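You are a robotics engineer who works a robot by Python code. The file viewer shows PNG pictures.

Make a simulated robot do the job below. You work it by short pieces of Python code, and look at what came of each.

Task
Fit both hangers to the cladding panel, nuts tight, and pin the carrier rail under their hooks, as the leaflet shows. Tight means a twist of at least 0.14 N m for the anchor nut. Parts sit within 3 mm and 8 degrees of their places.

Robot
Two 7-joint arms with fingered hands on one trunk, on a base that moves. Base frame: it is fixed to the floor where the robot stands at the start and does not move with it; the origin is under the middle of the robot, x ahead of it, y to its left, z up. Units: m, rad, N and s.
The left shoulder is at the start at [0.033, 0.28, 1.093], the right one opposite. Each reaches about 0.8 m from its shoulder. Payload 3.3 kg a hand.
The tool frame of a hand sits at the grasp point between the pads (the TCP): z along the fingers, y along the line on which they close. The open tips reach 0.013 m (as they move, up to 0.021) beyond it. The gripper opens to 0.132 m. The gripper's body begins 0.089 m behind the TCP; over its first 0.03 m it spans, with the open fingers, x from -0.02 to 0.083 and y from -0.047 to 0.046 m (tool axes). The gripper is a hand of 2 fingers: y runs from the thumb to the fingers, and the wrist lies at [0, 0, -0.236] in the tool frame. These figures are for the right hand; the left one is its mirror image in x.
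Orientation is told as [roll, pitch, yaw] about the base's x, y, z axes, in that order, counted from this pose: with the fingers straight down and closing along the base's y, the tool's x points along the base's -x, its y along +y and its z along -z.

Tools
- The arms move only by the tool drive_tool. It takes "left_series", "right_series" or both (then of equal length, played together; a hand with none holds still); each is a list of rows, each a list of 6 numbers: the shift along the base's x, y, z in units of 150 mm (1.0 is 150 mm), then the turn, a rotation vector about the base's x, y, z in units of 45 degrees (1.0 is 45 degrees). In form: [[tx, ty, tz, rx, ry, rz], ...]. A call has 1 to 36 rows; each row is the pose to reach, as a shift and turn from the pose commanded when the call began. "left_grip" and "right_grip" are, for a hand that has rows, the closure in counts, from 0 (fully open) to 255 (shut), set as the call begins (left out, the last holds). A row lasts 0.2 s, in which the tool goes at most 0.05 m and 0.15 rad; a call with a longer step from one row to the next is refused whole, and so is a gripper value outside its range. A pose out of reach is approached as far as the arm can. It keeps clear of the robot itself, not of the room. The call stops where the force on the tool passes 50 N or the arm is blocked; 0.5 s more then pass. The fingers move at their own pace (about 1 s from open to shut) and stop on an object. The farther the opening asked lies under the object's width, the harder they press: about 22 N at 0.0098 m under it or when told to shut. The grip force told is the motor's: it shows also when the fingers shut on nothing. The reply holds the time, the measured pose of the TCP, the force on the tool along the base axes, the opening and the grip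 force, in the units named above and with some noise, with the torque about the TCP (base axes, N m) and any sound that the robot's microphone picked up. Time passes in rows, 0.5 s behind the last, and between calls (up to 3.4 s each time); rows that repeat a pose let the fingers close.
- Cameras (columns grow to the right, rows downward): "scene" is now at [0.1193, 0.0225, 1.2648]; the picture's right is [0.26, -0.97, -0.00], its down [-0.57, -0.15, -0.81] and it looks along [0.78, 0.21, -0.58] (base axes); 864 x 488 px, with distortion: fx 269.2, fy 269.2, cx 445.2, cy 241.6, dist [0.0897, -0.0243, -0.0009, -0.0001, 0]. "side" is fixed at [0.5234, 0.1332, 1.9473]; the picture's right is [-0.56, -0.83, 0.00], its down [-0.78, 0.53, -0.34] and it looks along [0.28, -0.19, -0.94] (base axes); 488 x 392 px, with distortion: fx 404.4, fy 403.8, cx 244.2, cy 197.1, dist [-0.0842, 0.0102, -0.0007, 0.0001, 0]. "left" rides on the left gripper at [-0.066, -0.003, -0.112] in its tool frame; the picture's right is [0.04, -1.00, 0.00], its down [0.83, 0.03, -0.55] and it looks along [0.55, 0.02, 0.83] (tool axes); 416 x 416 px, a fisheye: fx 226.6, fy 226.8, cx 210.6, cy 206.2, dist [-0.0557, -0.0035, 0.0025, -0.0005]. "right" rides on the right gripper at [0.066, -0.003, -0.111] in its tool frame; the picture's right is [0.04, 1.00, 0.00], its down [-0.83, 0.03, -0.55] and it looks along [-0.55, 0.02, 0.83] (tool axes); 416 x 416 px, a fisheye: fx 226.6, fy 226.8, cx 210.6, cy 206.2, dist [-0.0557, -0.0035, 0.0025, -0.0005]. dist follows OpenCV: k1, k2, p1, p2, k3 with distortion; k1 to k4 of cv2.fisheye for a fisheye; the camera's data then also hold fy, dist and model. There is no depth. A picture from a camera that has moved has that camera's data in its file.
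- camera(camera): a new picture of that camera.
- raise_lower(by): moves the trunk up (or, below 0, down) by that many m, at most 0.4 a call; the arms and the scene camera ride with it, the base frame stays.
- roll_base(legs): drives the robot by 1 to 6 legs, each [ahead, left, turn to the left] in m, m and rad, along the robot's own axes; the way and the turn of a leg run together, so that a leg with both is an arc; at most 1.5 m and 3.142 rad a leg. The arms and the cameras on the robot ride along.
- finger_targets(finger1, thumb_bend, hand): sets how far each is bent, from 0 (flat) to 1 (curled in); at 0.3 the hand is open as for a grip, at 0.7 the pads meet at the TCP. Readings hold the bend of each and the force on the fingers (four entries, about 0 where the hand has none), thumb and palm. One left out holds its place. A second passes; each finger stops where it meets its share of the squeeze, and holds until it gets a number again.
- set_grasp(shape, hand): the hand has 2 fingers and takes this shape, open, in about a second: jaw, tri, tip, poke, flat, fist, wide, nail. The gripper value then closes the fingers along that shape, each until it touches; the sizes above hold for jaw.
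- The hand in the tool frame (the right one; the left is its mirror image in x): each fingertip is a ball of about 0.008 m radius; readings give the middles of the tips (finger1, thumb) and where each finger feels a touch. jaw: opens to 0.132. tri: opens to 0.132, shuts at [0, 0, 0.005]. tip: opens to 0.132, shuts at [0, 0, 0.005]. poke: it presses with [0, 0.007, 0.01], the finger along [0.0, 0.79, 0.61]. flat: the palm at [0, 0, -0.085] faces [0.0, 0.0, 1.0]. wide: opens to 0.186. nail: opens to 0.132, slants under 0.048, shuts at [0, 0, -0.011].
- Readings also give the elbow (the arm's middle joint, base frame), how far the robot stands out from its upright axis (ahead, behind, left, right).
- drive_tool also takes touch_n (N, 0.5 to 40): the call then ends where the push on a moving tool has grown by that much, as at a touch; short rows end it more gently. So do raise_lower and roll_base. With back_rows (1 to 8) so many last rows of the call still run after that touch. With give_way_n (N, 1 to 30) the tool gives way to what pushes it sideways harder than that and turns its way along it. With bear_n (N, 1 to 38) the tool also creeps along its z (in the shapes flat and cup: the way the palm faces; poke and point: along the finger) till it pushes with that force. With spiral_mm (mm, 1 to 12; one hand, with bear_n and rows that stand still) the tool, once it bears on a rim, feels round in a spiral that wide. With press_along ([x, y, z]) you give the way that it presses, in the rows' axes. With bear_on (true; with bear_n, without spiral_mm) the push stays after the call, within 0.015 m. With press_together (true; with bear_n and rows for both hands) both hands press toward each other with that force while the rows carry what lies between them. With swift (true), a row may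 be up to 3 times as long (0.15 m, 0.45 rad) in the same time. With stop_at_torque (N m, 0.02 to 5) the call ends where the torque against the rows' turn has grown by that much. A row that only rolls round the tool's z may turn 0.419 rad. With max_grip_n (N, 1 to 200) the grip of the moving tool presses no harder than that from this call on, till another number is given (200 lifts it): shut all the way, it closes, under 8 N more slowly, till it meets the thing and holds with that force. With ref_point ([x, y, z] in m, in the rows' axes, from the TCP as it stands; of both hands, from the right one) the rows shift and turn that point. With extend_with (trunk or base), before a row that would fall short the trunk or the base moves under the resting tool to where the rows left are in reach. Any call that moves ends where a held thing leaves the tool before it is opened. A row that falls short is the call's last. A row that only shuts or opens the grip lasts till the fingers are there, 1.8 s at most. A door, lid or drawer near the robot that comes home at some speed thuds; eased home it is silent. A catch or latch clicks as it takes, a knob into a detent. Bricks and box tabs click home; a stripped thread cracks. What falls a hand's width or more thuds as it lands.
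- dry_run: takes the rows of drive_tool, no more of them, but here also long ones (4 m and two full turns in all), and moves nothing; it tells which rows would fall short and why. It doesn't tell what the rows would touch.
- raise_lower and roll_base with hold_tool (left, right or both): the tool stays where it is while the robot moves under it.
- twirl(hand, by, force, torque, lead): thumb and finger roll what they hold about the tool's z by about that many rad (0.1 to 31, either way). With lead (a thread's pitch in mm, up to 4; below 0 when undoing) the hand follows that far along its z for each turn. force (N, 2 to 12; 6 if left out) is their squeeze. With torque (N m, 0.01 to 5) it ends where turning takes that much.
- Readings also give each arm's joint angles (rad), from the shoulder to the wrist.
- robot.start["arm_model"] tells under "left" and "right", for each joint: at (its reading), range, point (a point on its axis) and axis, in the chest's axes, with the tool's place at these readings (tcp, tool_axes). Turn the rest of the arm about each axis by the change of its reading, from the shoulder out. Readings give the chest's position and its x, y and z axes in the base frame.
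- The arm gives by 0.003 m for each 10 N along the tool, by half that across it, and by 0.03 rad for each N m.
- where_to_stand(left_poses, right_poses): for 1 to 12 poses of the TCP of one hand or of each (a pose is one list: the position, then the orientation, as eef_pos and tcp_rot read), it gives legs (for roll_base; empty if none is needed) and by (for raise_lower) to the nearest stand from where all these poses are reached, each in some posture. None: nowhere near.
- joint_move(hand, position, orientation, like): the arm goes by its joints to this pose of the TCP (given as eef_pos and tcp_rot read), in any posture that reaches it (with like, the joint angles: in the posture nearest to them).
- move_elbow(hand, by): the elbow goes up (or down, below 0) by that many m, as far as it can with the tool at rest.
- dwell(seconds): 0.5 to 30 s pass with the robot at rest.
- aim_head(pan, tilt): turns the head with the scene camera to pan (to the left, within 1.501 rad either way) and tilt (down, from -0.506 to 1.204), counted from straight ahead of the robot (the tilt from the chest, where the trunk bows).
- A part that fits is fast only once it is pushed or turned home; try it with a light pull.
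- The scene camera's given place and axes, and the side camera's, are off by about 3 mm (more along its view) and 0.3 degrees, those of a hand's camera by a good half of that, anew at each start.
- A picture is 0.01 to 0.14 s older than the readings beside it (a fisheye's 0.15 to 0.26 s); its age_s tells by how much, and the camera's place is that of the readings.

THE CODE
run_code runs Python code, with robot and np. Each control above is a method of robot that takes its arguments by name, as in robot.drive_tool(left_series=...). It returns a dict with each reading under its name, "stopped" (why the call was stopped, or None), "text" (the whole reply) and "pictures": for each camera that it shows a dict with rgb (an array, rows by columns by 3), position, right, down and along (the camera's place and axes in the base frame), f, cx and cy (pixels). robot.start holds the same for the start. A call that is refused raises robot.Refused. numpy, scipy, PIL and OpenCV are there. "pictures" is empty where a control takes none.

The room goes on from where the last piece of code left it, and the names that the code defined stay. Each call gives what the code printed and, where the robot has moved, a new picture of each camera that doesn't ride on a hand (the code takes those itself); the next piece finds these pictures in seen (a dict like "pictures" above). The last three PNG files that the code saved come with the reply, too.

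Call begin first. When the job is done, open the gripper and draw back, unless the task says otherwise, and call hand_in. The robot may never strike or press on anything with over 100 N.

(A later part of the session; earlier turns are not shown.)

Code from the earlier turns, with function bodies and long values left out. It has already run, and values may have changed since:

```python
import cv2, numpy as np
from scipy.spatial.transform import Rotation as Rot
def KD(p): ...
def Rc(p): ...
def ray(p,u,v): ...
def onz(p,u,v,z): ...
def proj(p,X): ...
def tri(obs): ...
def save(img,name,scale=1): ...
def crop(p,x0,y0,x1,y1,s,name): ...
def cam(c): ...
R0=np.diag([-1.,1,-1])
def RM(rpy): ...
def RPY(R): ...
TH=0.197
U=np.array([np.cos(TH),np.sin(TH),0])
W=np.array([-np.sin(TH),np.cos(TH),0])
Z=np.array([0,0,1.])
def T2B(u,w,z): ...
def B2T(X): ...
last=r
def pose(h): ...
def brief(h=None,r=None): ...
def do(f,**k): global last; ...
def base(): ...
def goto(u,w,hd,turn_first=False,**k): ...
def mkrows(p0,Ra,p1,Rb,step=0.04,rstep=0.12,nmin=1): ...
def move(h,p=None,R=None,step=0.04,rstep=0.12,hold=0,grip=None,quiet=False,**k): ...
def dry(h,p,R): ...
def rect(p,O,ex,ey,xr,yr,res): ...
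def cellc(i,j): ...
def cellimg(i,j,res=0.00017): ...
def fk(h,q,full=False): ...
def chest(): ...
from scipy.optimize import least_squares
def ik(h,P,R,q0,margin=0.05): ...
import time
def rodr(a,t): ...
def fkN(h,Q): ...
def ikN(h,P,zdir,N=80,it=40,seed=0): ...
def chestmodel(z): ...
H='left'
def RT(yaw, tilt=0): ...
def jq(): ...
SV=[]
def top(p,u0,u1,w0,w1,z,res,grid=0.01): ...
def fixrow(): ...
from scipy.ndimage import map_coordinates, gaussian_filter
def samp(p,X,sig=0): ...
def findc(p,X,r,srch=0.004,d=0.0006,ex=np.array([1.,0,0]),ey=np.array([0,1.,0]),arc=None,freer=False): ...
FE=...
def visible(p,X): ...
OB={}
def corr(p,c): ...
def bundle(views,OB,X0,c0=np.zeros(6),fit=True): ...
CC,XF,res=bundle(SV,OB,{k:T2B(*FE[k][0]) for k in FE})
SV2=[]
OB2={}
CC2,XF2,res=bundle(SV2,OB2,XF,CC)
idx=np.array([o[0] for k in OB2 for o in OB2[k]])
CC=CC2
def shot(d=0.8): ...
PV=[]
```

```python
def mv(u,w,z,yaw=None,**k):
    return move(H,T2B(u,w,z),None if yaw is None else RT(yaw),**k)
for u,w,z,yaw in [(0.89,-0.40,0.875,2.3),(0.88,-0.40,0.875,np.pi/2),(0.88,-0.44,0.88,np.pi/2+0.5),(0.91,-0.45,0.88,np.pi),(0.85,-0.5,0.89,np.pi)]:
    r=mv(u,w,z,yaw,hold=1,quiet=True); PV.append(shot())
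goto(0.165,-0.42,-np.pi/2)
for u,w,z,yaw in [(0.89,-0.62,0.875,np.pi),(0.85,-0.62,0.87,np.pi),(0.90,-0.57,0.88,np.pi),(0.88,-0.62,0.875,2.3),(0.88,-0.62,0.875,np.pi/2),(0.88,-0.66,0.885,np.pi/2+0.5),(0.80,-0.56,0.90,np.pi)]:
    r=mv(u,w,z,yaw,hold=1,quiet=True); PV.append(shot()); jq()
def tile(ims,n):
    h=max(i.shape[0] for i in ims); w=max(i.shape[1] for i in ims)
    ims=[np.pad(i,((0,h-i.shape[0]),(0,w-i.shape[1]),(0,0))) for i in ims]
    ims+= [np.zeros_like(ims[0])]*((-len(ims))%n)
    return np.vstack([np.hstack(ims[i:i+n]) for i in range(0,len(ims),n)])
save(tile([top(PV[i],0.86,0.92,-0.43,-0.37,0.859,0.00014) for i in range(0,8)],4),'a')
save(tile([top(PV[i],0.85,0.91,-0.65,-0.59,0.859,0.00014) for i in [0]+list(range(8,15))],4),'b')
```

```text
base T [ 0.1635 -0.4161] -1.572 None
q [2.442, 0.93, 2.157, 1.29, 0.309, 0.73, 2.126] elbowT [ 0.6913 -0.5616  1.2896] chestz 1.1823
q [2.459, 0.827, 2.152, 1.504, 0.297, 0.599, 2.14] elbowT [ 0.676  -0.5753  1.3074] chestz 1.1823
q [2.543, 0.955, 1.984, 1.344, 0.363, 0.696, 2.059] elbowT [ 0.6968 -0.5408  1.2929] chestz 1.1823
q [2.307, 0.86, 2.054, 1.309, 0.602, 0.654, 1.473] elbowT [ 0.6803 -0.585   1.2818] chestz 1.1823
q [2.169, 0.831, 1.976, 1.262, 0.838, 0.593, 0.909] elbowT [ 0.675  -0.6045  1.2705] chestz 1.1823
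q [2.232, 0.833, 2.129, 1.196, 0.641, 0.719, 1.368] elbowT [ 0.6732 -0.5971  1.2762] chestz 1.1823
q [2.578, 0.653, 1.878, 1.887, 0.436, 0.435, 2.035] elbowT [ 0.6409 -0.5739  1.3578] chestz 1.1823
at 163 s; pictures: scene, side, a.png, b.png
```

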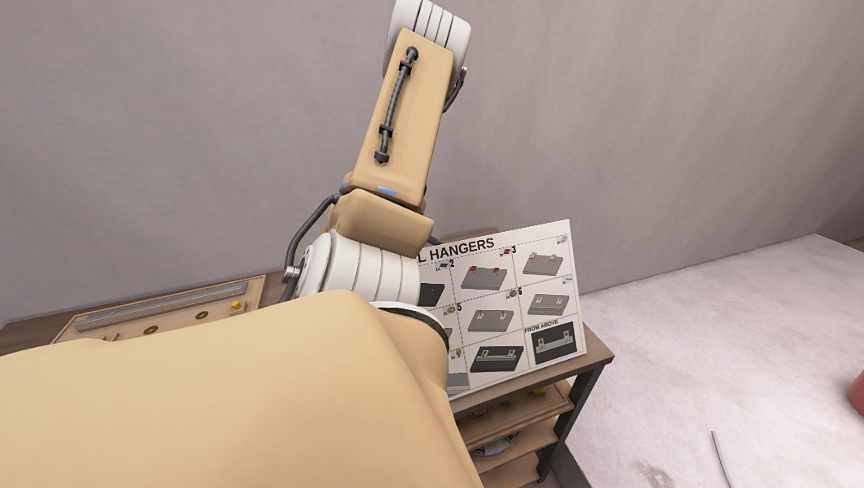

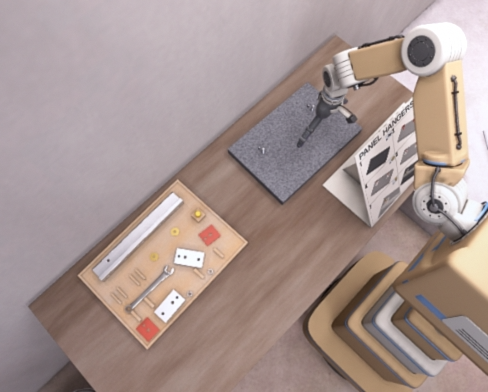

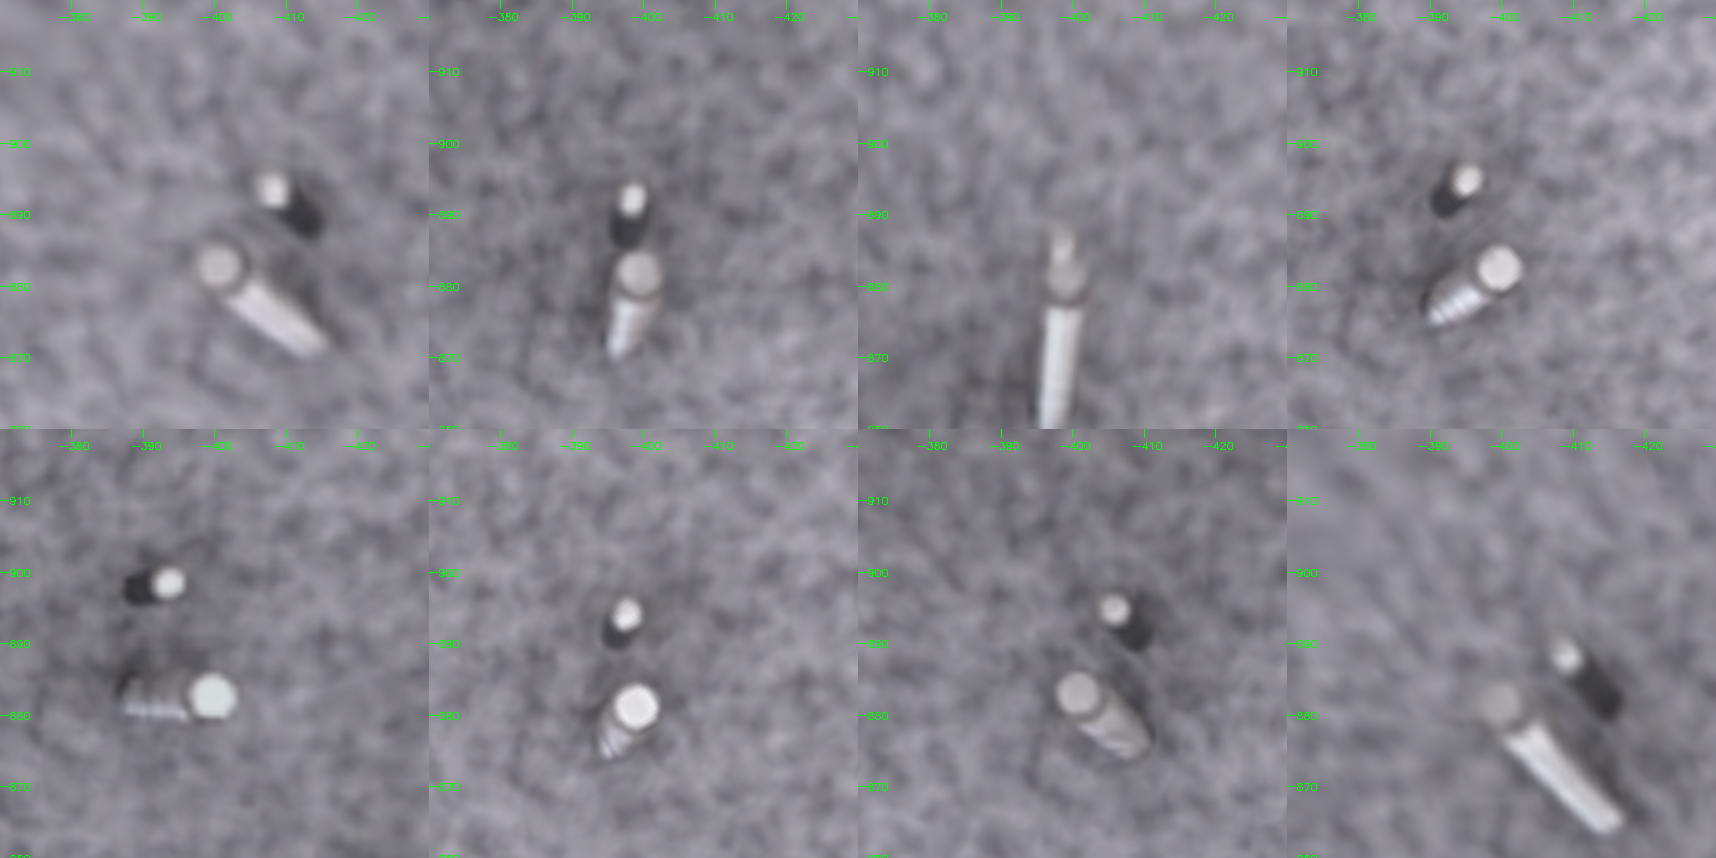

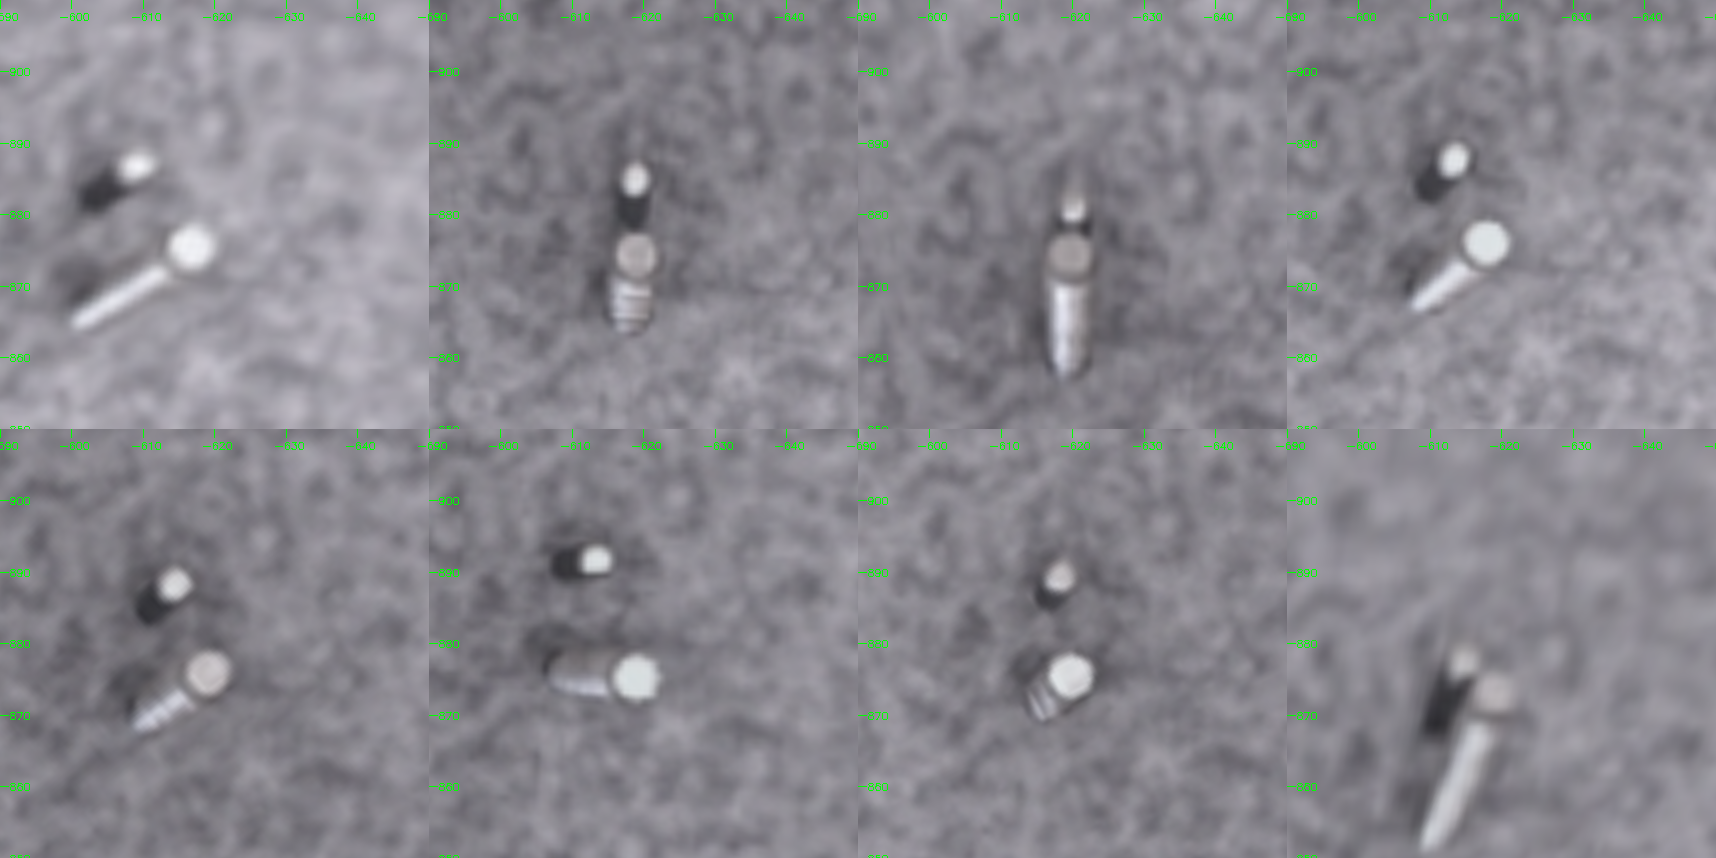

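```python
RES=0.0005; PU=(0.715,0.975); PW=(-0.70,-0.32)
def ptop(p,z,res=RES):
    im=top(p,PU[0],PU[1],PW[0],PW[1],z,res,0).astype(np.float32).mean(2)
    return im
def bp(im): 
    a=gaussian_filter(im,1.2)-gaussian_filter(im,6); return a/(gaussian_filter(im,12)+5)
def px2X(x,y,z): return T2B(PU[1]-y*RES,PW[1]-x*RES,z)
def X2px(X): t=B2T(X); return (PW[1]-t[1])/RES,(PU[1]-t[0])/RES
def match(ref,im,x,y,h=26,s=10):
    if x-h-s<0 or y-h-s<0 or x+h+s>=im.shape[1] or y+h+s>=im.shape[0]: return None
    t=ref[y-h:y+h+1,x-h:x+h+1]; w=im[y-h-s:y+h+s+1,x-h-s:x+h+s+1]
    c=cv2.matchTemplate(w,t,cv2.TM_CCOEFF_NORMED); j,i=np.unravel_index(c.argmax(),c.shape)
    if i in(0,2*s) or j in (0,2*s): return None
    dx=0.5*(c[j,i-1]-c[j,i+1])/(c[j,i-1]-2*c[j,i]+c[j,i+1]); dy=0.5*(c[j-1,i]-c[j+1,i])/(c[j-1,i]-2*c[j,i]+c[j+1,i])
    return x+i-s+dx,y+j-s+dy,c[j,i]
STL=T2B(0.8824,-0.3995,0.858); STR=T2B(0.875,-0.619,0.858)
GRID=[]
for u in np.arange(0.755,0.95,0.024):
    for w in np.arange(-0.665,-0.345,0.024):
        X=T2B(u,w,0.858)
        if min(np.linalg.norm(X-STL-0.008*U),np.linalg.norm(X-STR-0.008*U))<0.032: continue
        x,y=X2px(X); GRID.append((int(round(x)),int(round(y))))
def getobs(p,ref,z,thr=0.6,s=10):
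    im=bp(ptop(p,z)); out={}
    for g,(x,y) in enumerate(GRID):
        X=px2X(x,y,z); u,v=proj(p,X)[0]
        if np.hypot(u-210,v-206)>190 or v<15 or v>300: continue
        if np.linalg.norm(X-p['position'])>0.30: continue
        m=match(ref,im,x,y,s=s)
        if m and m[2]>thr: out[g]=proj(p,px2X(m[0],m[1],z))[0]
    return out
from scipy.sparse import lil_matrix
def panel_bundle(views,ref,z0):
    ob=[getobs(p,ref,z0) for p in views]; print([len(o) for o in ob])
    nv=len(views); G=np.array([px2X(x,y,z0) for x,y in GRID])
    def f(v):
        z=z0+v[0]*1e-3; cs=v[1:1+6*nv].reshape(nv,6)*1e-3; d=v[1+6*nv:].reshape(-1,2)*1e-3
        P=G.copy(); P[:,:2]+=d; P[:,2]=z; out=[]
        for p,c,o in zip(views,cs,ob):
            ks=list(o); out.append((proj(corr(p,c),P[ks])-np.array([o[k] for k in ks])).ravel()/0.2)
        return np.r_[np.concatenate(out),(cs[:,:3]/0.0005).ravel(),(cs[:,3:]/0.002).ravel(),d.ravel()/0.005]
    s=least_squares(f,np.zeros(1+6*nv+2*len(G)),loss='soft_l1',max_nfev=15)
    cs=s.x[1:1+6*nv].reshape(nv,6)*1e-3
    n=sum(len(o) for o in ob)*2; print('rms px',s.fun[:n].std()*0.2,'z',z0+s.x[0]*1e-3)
    return [corr(p,c) for p,c in zip(views,cs)],z0+s.x[0]*1e-3,cs
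def mosaic(views,z):
    acc=0;wt=0
    xs,ys=np.meshgrid(np.arange(760),np.arange(520)); 
    for p in views:
        im=bp(ptop(p,z))[:520,:760]
        X=(PU[1]-ys*RES)[...,None]*U+(PW[1]-xs*RES)[...,None]*W+z*Z
        uv=proj(p,X.reshape(-1,3)).reshape(520,760,2); u,v=uv[...,0],uv[...,1]
        m=(np.hypot(u-210,v-206)<200)&(v>5)&(v<300)&((v<180)|((u>80)&(u<340)))
        m=gaussian_filter(m.astype(float),8); m=np.clip(2*m-1,0,1)**2
        d=np.linalg.norm(X-p['position'],axis=2); w=m*((p['position'][2]-z)/d**2)**4
        acc=acc+im*w; wt=wt+w
    return (acc/(wt+1e-9)).astype(np.float32)
t0=time.time()
PVc,ZP,cs=panel_bundle(PV,bp(ptop(PV[0],0.83)),0.83); print(np.round(cs*1e3,1),time.time()-t0)
REF=mosaic(PVc,ZP)
save(np.clip(REF*1500+128,0,255),'a',1.5)
```

```text
[103, 61, 70, 73, 82, 86, 64, 102, 59, 66, 64, 54, 55, 39, 97]
rms px 0.057703146008029144 z 0.8310174397459205
[[ 0.1 -0.2 -0.6  1.8  1.8  1.6]
 [ 1.   0.4 -0.   2.2  2.4  1.6]
 [ 0.3 -0.6 -1.7  0.8  2.   2.1]
 [ 1.7 -0.5 -1.9  1.3  1.3  1.7]
 [ 1.5 -1.8 -0.9  1.8  2.4  0.3]
 [ 1.9  1.1 -1.3  1.6  1.1  3.1]
 [ 0.6  0.  -1.3  1.2  2.7 -0.4]
 [-0.2  0.   0.   2.7  4.4  1.2]
 [ 0.4  0.4  0.5  3.2  3.7  2.3]
 [ 0.6 -0.5  1.3  3.2  1.   1.4]
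 [-0.1 -0.6 -0.2  0.7  2.2  1.8]
 [ 0.6 -1.   1.3  1.1  1.9  0.7]
 [ 1.7 -0.8 -0.7 -0.1  2.7 -0.2]
 [ 0.9 -0.8  0.6  0.6  0.1  0.1]
 [ 0.9  0.2  0.5  1.5  0.3  2. ]] 23.44510006904602
at 163 s; pictures: a.png
```

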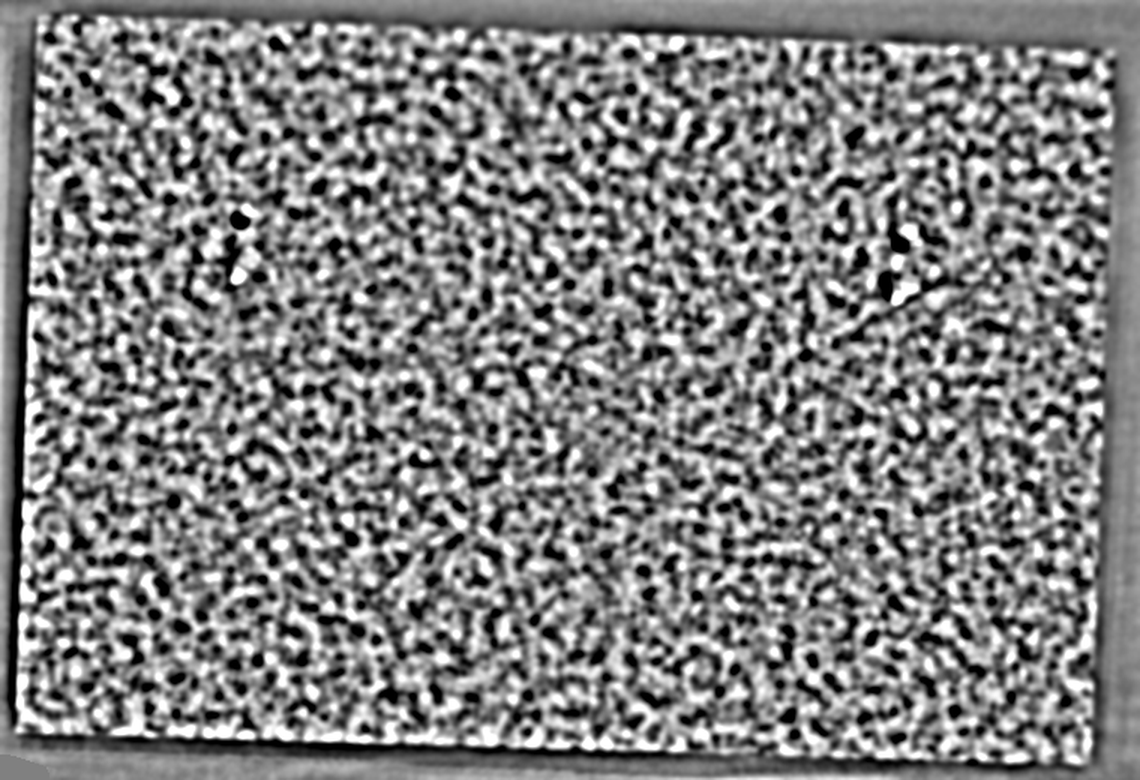

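```python
CC=CC+cs.mean(0); print(CC*1e3)
def locate(p,thr=0.6,s=10,verbose=True):
    o=getobs(p,REF,ZP,thr,s); ks=list(o); P=np.array([px2X(*GRID[k],ZP) for k in ks]); uv=np.array([o[k] for k in ks])
    def f(v): return np.r_[(proj(corr(p,v*1e-3),P)-uv).ravel()/0.1,v[:3]/1.5,v[3:]/3]
    sol=least_squares(f,np.zeros(6),loss='cauchy')
    q=corr(p,sol.x*1e-3)
    if verbose: print('loc n',len(ks),'med px %.2f'%(np.median(np.abs(sol.fun[:-6]))*0.1),'corr',np.round(sol.x,1))
    return q
PVc=[locate(p,verbose=False) for p in PVc]
ST={}
for k,X,r,ids in [('sL',STL,0.0032,[0,1,3,4,5,6]),('sR',STR,0.0032,[0,8,10,11,12,13]),('pL',T2B(0.9005,-0.4,0.843),0.0022,[0,1,3,4,5,6]),('pR',T2B(0.893,-0.6195,0.843),0.0022,[0,8,10,11,12,13])]:
    for it in range(2):
        obs=[(PVc[i],*proj(PVc[i],findc(PVc[i],X,r,0.002)[0])[0]) for i in ids]
        X,e=tri(obs)
    ST[k]=X; print(k,B2T(X),np.array(e).ravel())
d=ST['sL']-ST['sR']; print(np.linalg.norm(d)); PYAW=np.arctan2(-d@U,d@W); print('panel yaw',PYAW)
print(B2T(ST['pL']-ST['sL']),B2T(ST['pR']-ST['sR']))
```

```text
[ 1.5545 -0.5545 -1.2494  2.594   0.362   4.0824]
sL [ 0.8838 -0.3992  0.8565] [ 0.1 -0.1 -0.1 -0.   0.   0.  -0.1 -0.1  0.1  0.  -0.1  0.1]
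sR [ 0.8766 -0.6194  0.8563] [-0.  -0.1 -0.  -0.   0.1  0.1  0.  -0.  -0.   0.1  0.   0. ]
pL [ 0.9016 -0.3999  0.8417] [-0.   0.2 -0.1 -0.  -0.1 -0.  -0.2 -0.2  0.1 -0.   0.  -0. ]
pR [ 0.8943 -0.62    0.8418] [-0.  -0.2 -0.   0.3  0.   0.   0.1 -0.  -0.2 -0.2  0.1  0.2]
0.22025761953590867
panel yaw -0.033032974248482595
[ 0.0178 -0.0006 -0.0148] [ 0.0178 -0.0006 -0.0146]
at 163 s; pictures: none, as the robot has not moved
```

```python
mv(0.80,-0.55,0.93,np.pi,quiet=True)
goto(0.165,0.12,-np.pi/2)
mv(0.80,-0.09,0.90,np.pi,quiet=True)
r=do('set_grasp',shape='nail',hand=H)
def grip(g,n=3,**k):
    return do('drive_tool',left_series=[[0]*6]*n,left_grip=int(g),**k)
ims=[];NT=[]
for g in (0,100,140,155,170,190,210,230,255):
    r=grip(g,4); print(g,r['left_width'],r['left_fingertips'],r['left_bend'],r['left_grasp_force']); NT.append((g,r['left_width']))
    if g in (100,140,155,170,210,255): ims.append(cam(H)['rgb'][::-1,::-1][90:290,90:320])
grip(140)
save(tile(ims,3),'a',2.6)
```

```text
base T [0.1698 0.1181] -1.579 None
0 0.1321 [[0.0002, 0.0726, 0.0054], [0.0003, -0.0747, 0.0051]] [0.3, 0.25] 0.1
100 0.08 [[0.0003, 0.0477, 0.0051], [0.0001, -0.0492, 0.0051]] [0.46, 0.47] 0.1
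140 0.0597 [[0.0004, 0.0375, -0.0027], [-0.0001, -0.0377, -0.0037]] [0.54, 0.4] 0.1
155 0.0517 [[-0.0003, 0.0338, -0.0086], [0.0002, -0.034, -0.009]] [0.57, 0.4] 0.1
170 0.0421 [[-0.0008, 0.0299, -0.0109], [0.0, -0.0308, -0.0111]] [0.6, 0.44] 0.0
190 0.0321 [[-0.0011, 0.0251, -0.0106], [0.0, -0.0243, -0.0106]] [0.65, 0.48] 0.1
210 0.0223 [[-0.0007, 0.0191, -0.0109], [-0.0002, -0.0203, -0.011]] [0.69, 0.52] 0.0
230 0.0121 [[-0.0003, 0.0141, -0.0112], [-0.0004, -0.0151, -0.0114]] [0.72, 0.55] 0.1
255 0.0 [[-0.0004, 0.004, -0.0115], [0.0001, -0.0061, -0.012]] [0.77, 0.87] 22.0
at 184 s; pictures: scene, side, a.png
```

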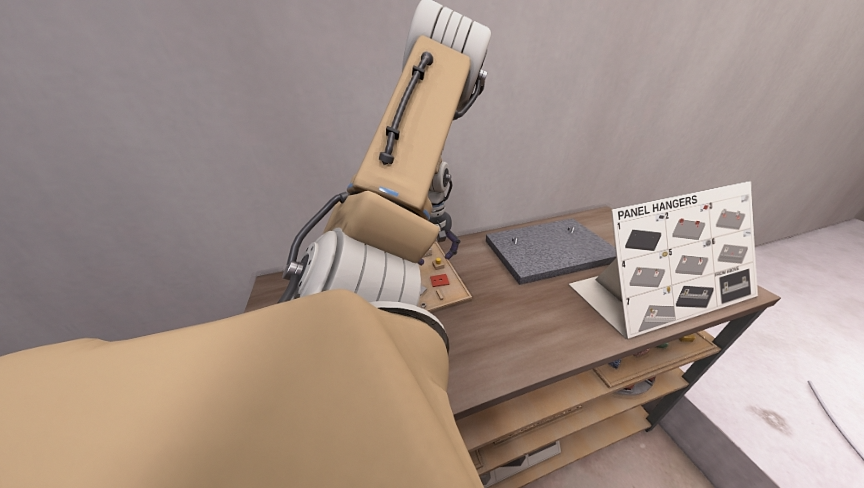

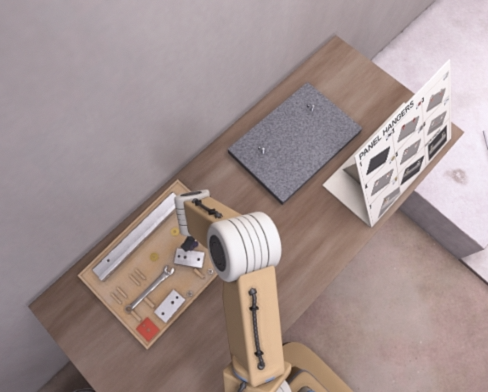

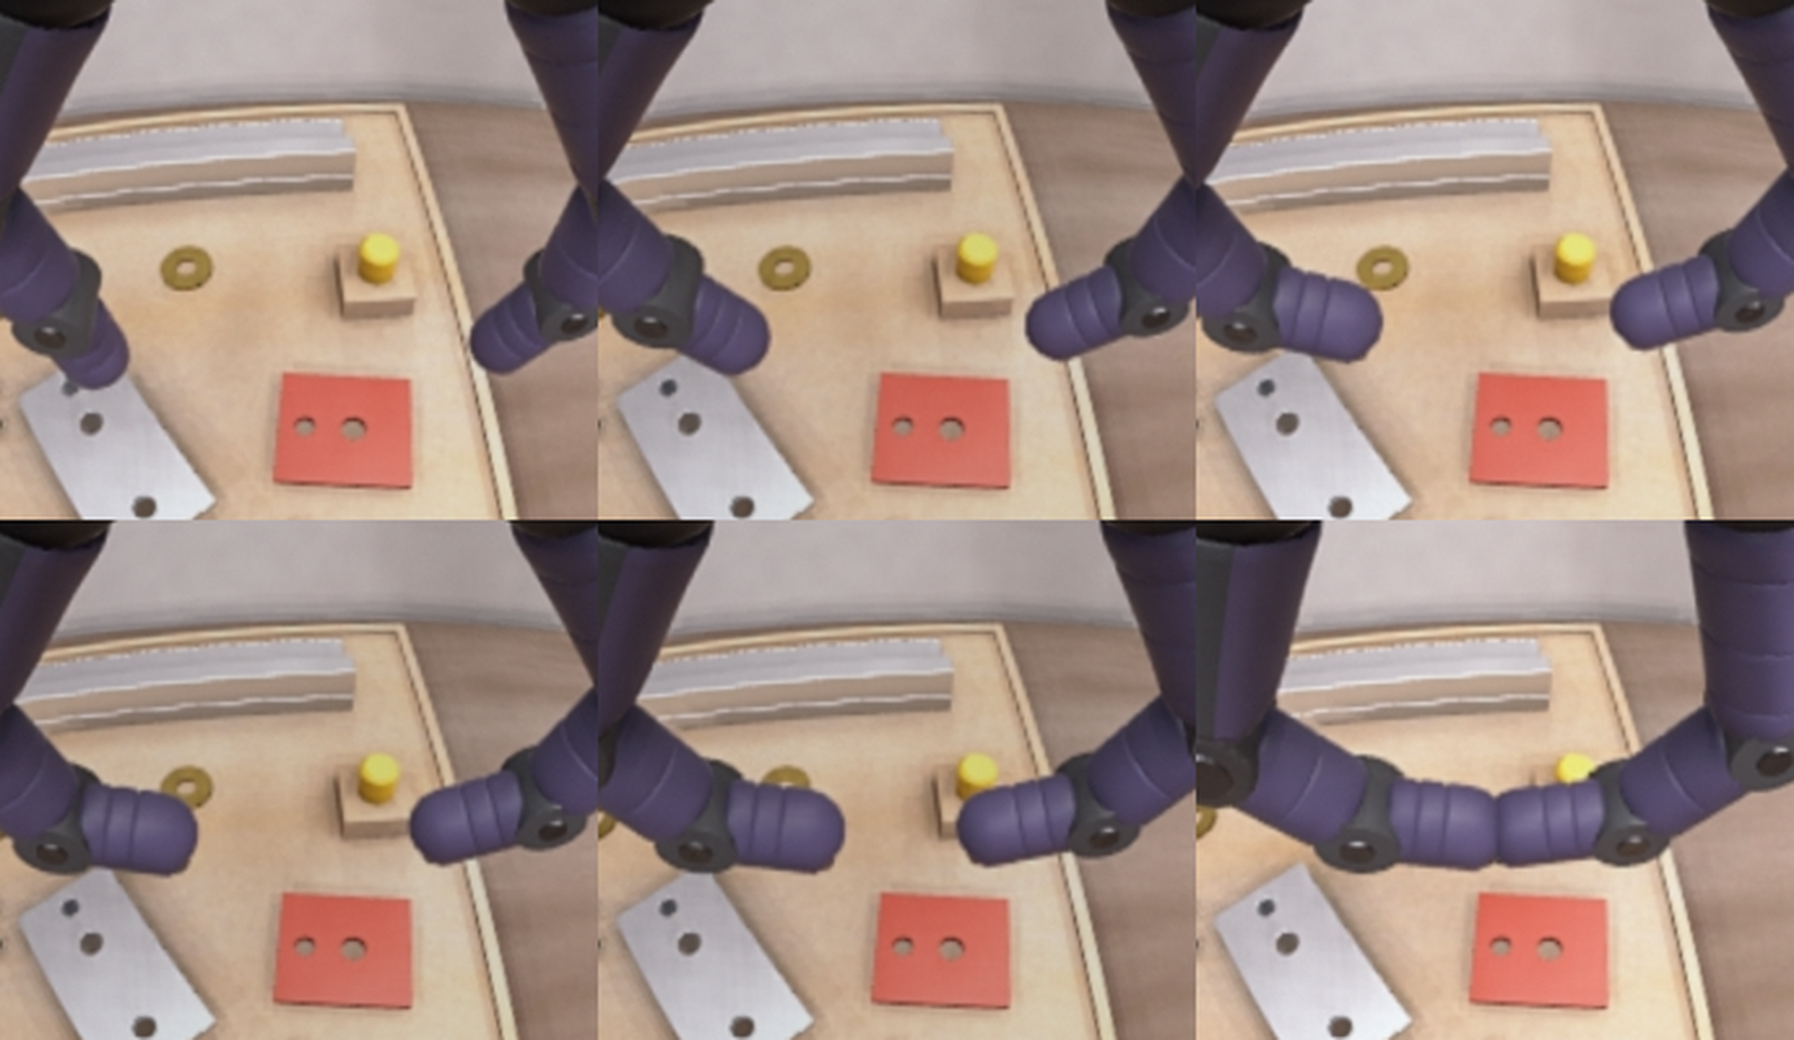

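```python
SVc=[corr(p,CC) for p in SV2]
ims=[]
for i in (0,4,5,6,11,12):
    im=top(SVc[i],0.70,0.80,0.14,0.245,0.814,0.00018); c=B2T(SVc[i]['position'])
    cv2.putText(im,'%d cam %.3f %.3f %.3f'%(i,*c),(60,545),0,0.6,(255,255,255),2); ims.append(im)
save(tile(ims,3),'a')
```

```text
at 184 s; pictures: a.png
```

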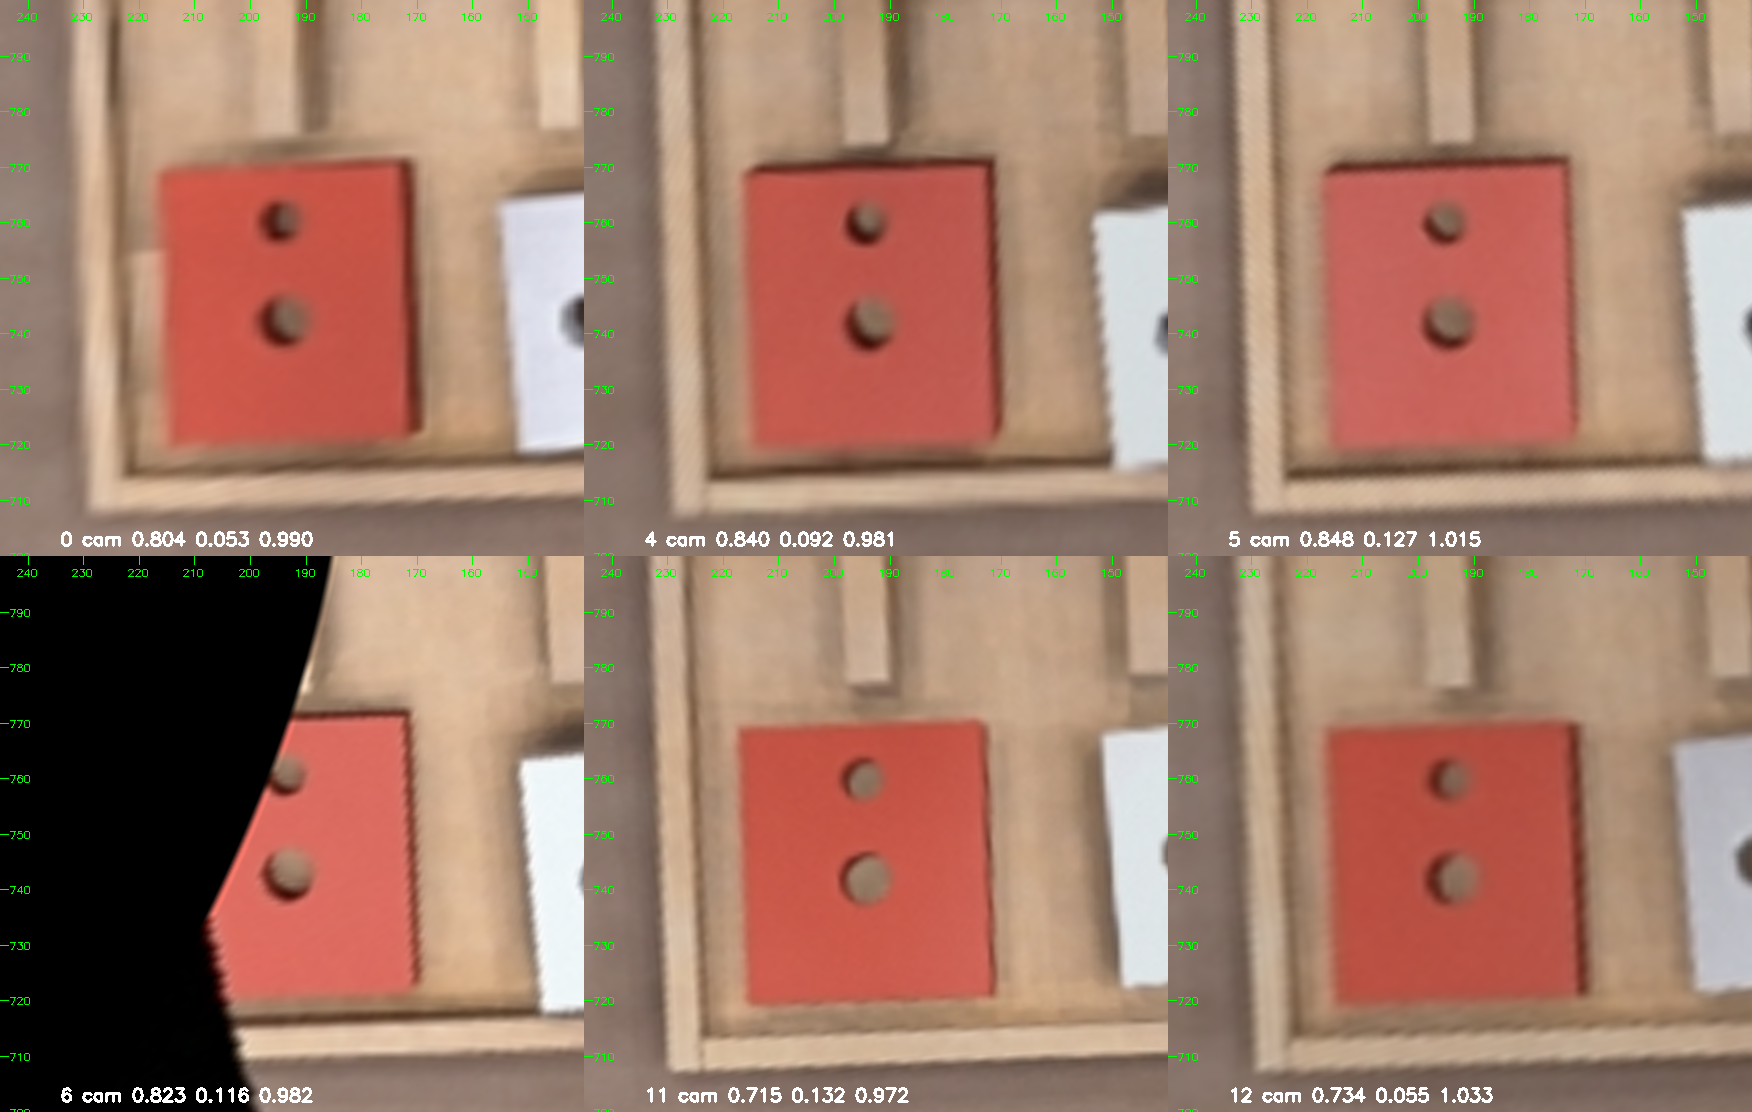

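```python
def model_rect(x0,x1,hw,holes,z=0,step=0.002,skip=None):
    P=[];N=[]
    for x in np.arange(x0+0.002,x1-0.0019,step):
        for s in(1,-1): P.append([x,s*hw,z]);N.append([0,s,0])
    for y in np.arange(-hw+0.002,hw-0.0019,step):
        P.append([x0,y,z]);N.append([-1,0,0]);P.append([x1,y,z]);N.append([1,0,0])
    for hx,r in holes:
        for a in np.arange(0,6.28,0.35): P.append([hx+r*np.cos(a),r*np.sin(a),z]);N.append([-np.cos(a),-np.sin(a),0])
    return np.array(P),np.array(N,float)
SHIM=model_rect(-0.022,0.028,0.022,[(0,0.0047),(0.018,0.0037)])
def edges(p,M,t,R,rng,minc=14):
    P=M[0]@R.T+t; N=M[1]@R.T; s=np.arange(-rng-0.0008,rng+0.0008,0.0001)
    C=samp(p,P[:,None]+s[None,:,None]*N[:,None]); C=gaussian_filter(C,(0,2.0,0))
    g=np.linalg.norm(C[:,8:]-C[:,:-8],axis=2); sm=s[4:-4]
    out=[];idx=[]
    for i in range(len(P)):
        gi=g[i]; mx=gi.max()
        if mx<minc: continue
        pk=[j for j in range(1,len(gi)-1) if gi[j]>=gi[j-1] and gi[j]>gi[j+1] and gi[j]>0.5*mx]
        if not pk: continue
        j=pk[0]; dj=0.5*(gi[j-1]-gi[j+1])/(gi[j-1]-2*gi[j]+gi[j+1]+1e-9)
        out.append(P[i]+(sm[j]+dj*0.0001)*N[i]); idx.append(i)
    return np.array(idx),proj(p,np.array(out))
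def fitpose(p,M,t,R,dof=3,rngs=(0.003,0.0015,0.001,0.0008),mask=None,prior=None,verbose=True):
    t=np.array(t,float); t0=t.copy(); Rs=R.copy()
    for rng in rngs:
        Mi=M
        if mask is not None: k=mask(M[0]); Mi=(M[0][k],M[1][k])
        idx,uv=edges(p,Mi,t,R,rng); Pm=Mi[0][idx]; Tm=np.cross([0,0,1.],Mi[1][idx])
        def app(v):
            w=np.zeros(6); w[{3:[0,1,5],4:[0,1,2,5],6:list(range(6)),2:[0,1],'t':[0,1,2]}[dof]]=v
            return t+w[:3]*1e-3,Rot.from_rotvec(w[3:]*0.02).as_matrix()@R
        def f(v):
            tt,RR=app(v); a=proj(p,Pm@RR.T+tt); b=proj(p,(Pm+Tm*1e-4)@RR.T+tt); d=b-a; d/=np.linalg.norm(d,axis=1)[:,None]
            e=uv-a; return (e[:,0]*d[:,1]-e[:,1]*d[:,0])
        s=least_squares(f,np.zeros(3 if dof=='t' else dof),loss='cauchy',f_scale=max(0.25,rng*250)); t,R=app(s.x)
    if verbose: print('fit n',len(idx),'med px %.2f'%np.median(np.abs(s.fun)),'T',B2T(t),'rpy_T',Rot.from_matrix(Rot.from_rotvec([0,0,-TH]).as_matrix()@R).as_euler('xyz'))
    return t,R
def overlay(p,sets,X,half=55,s=7):
    u,v=proj(p,X)[0]; x0=int(u-half); y0=int(v-half)
    Mx=np.array([[s,0,-x0*s],[0,s,-y0*s]],float)
    im=cv2.warpAffine(np.ascontiguousarray(p['rgb']),Mx,(2*half*s,2*half*s),flags=cv2.INTER_CUBIC)
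    for P,col in sets:
        for a,b in proj(p,P): cv2.circle(im,(int(round((a-x0)*s)),int(round((b-y0)*s))),1,col,-1)
    return im[::-1,::-1].copy()
def Rz(yawT): return Rot.from_rotvec([0,0,TH+yawT]).as_matrix()
def yawT(R): return (np.arctan2(R[1,0],R[0,0])-TH+np.pi)%(2*np.pi)-np.pi
def turnto(yaw,u=None,w=None,z=None):
    # unwrapped yaw in about [-2,4]; go the way the wrist allows
    p,R=pose(H); y0=(RPY(R)[2]-TH); q7=last['left_joint angles'][6]
    y0=y0+2*np.pi*np.round((q7+1.0-y0)/(2*np.pi))
    P1=p if u is None else T2B(u,w,z)
    n=int(np.ceil(abs(yaw-y0)/2.6))
    for i in range(1,max(n,1)+1):
        f=i/max(n,1); r=move(H,p+(P1-p)*f,RT(y0+(yaw-y0)*f),rstep=0.14,quiet=True,hold=1 if f==1 else 0)
    print('at',B2T(pose(H)[0]),'yaw',round(yawT(pose(H)[1]@R0),3),'q',last['left_joint angles'],r['stopped'])
turnto(-1.69,0.8156,-0.107,0.855)
p=shot()
t,R=fitpose(p,SHIM,T2B(0.8156,-0.11,0.8135),Rz(1.45),3)
t4,R4=fitpose(p,SHIM,t,R,4); t6,R6=fitpose(p,SHIM,t,R,6)
save(overlay(p,[(SHIM[0]@R.T+t,(0,255,0))],t,70,7),'a')
```

```text
at [ 0.8141 -0.1063  0.8547] yaw -1.688 q [1.806, 0.562, 1.826, 1.494, 1.223, 0.199, -2.175] None
fit n 126 med px 0.15 T [ 0.8153 -0.1096  0.8135] rpy_T [0.     0.     1.4614]
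fit n 126 med px 0.15 T [ 0.8153 -0.1096  0.8134] rpy_T [0.     0.     1.4614]
fit n 126 med px 0.14 T [ 0.8152 -0.1097  0.8138] rpy_T [-0.0057  0.017   1.4615]
at 193 s; pictures: scene, side, a.png
```

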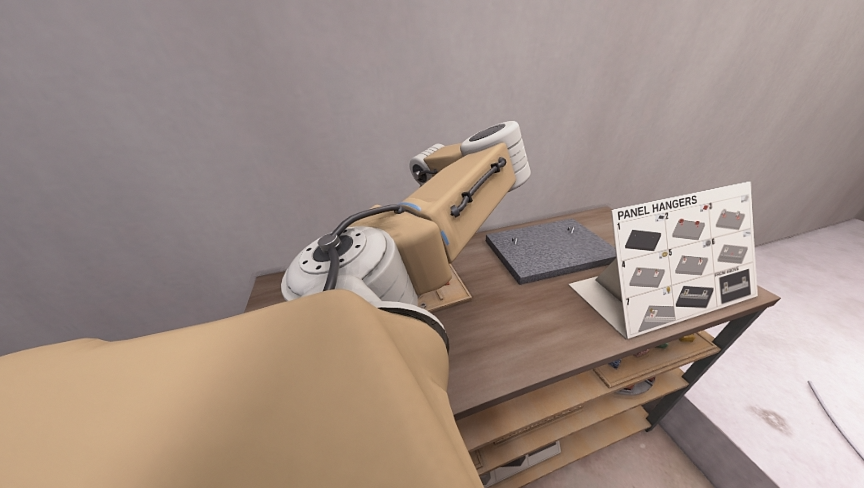

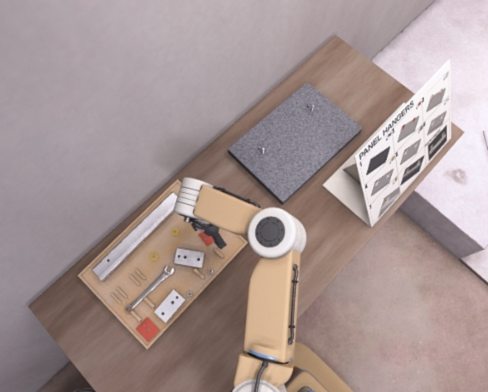

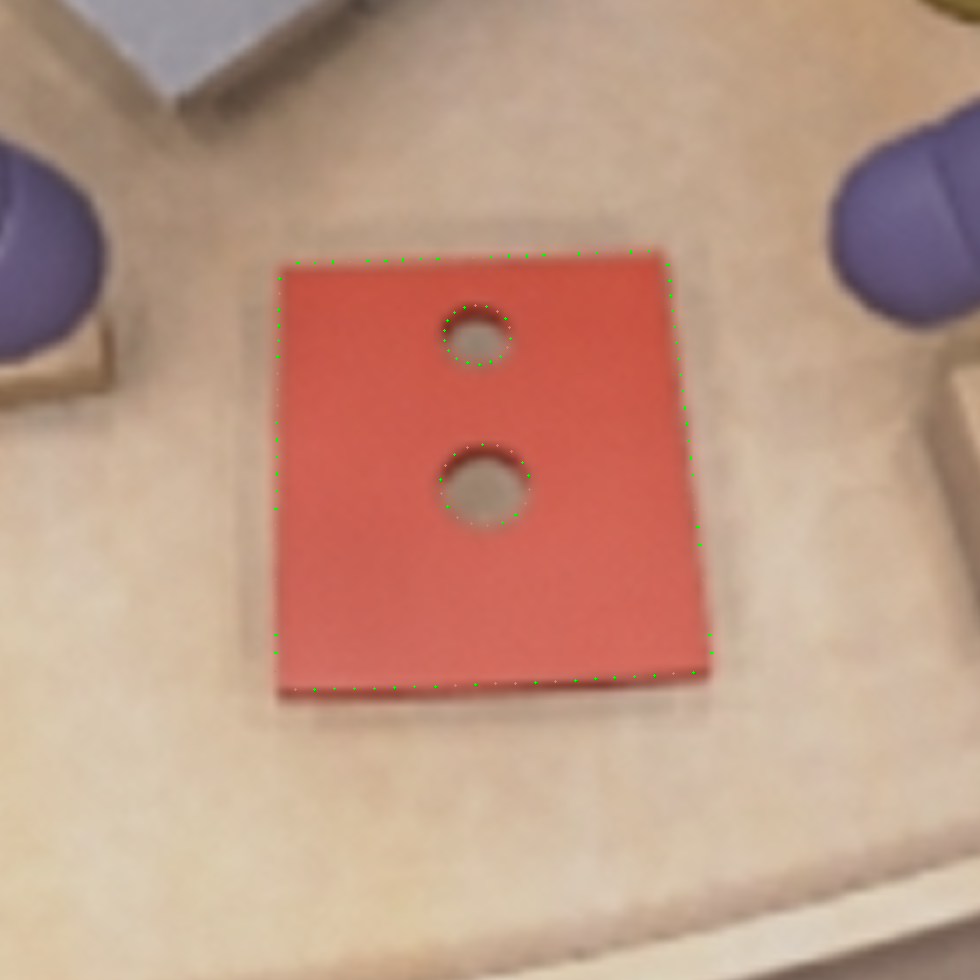

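```python
r=grip(160,4); print(r['left_width'],r['left_fingertips'])
p=shot(); P,Rt=p['tcp']
def sideview(p,x,res=0.00013):
    P,Rt=p['tcp']
    im=rect(p,P+x*Rt[:,0],Rt[:,1],-Rt[:,2],(-0.1,0.1),(-0.015,0.06),res).copy()
    for y in np.arange(-0.1,0.1,0.01):
        xx=int((y+0.1)/res); cv2.line(im,(xx,0),(xx,im.shape[0]),(0,255,0),1); cv2.putText(im,'%d'%round(y*1e3),(xx+2,12),0,0.4,(255,255,0),1)
    for z in np.arange(-0.01,0.06,0.01):
        yy=int((0.06-z)/res); cv2.line(im,(0,yy),(im.shape[1],yy),(0,255,0),1); cv2.putText(im,'%d'%round(z*1e3),(2,yy-2),0,0.4,(255,255,0),1)
    return im
save(np.vstack([sideview(p,0),sideview(p,-0.009)]),'a')
SV1=[corr(q,CC) for q in SV]
save(tile([top(q,0.77,0.92,-0.17,-0.05,0.828,0.00025) for q in (SVc[9],SV1[2],SVc[3],SVc[7])],4),'b')
print([B2T(q['position']) for q in (SVc[9],SV1[2],SVc[3],SVc[7])])
```

```text
0.0492 [[0.0001, 0.033, -0.0097], [-0.0002, -0.0318, -0.0108]]
[array([ 0.753 , -0.0453,  0.9804]), array([ 0.8128, -0.0562,  0.9935]), array([ 0.8459, -0.0337,  0.9825]), array([0.823 , 0.0384, 0.9932])]
at 196 s; pictures: scene, side, a.png, b.png
```

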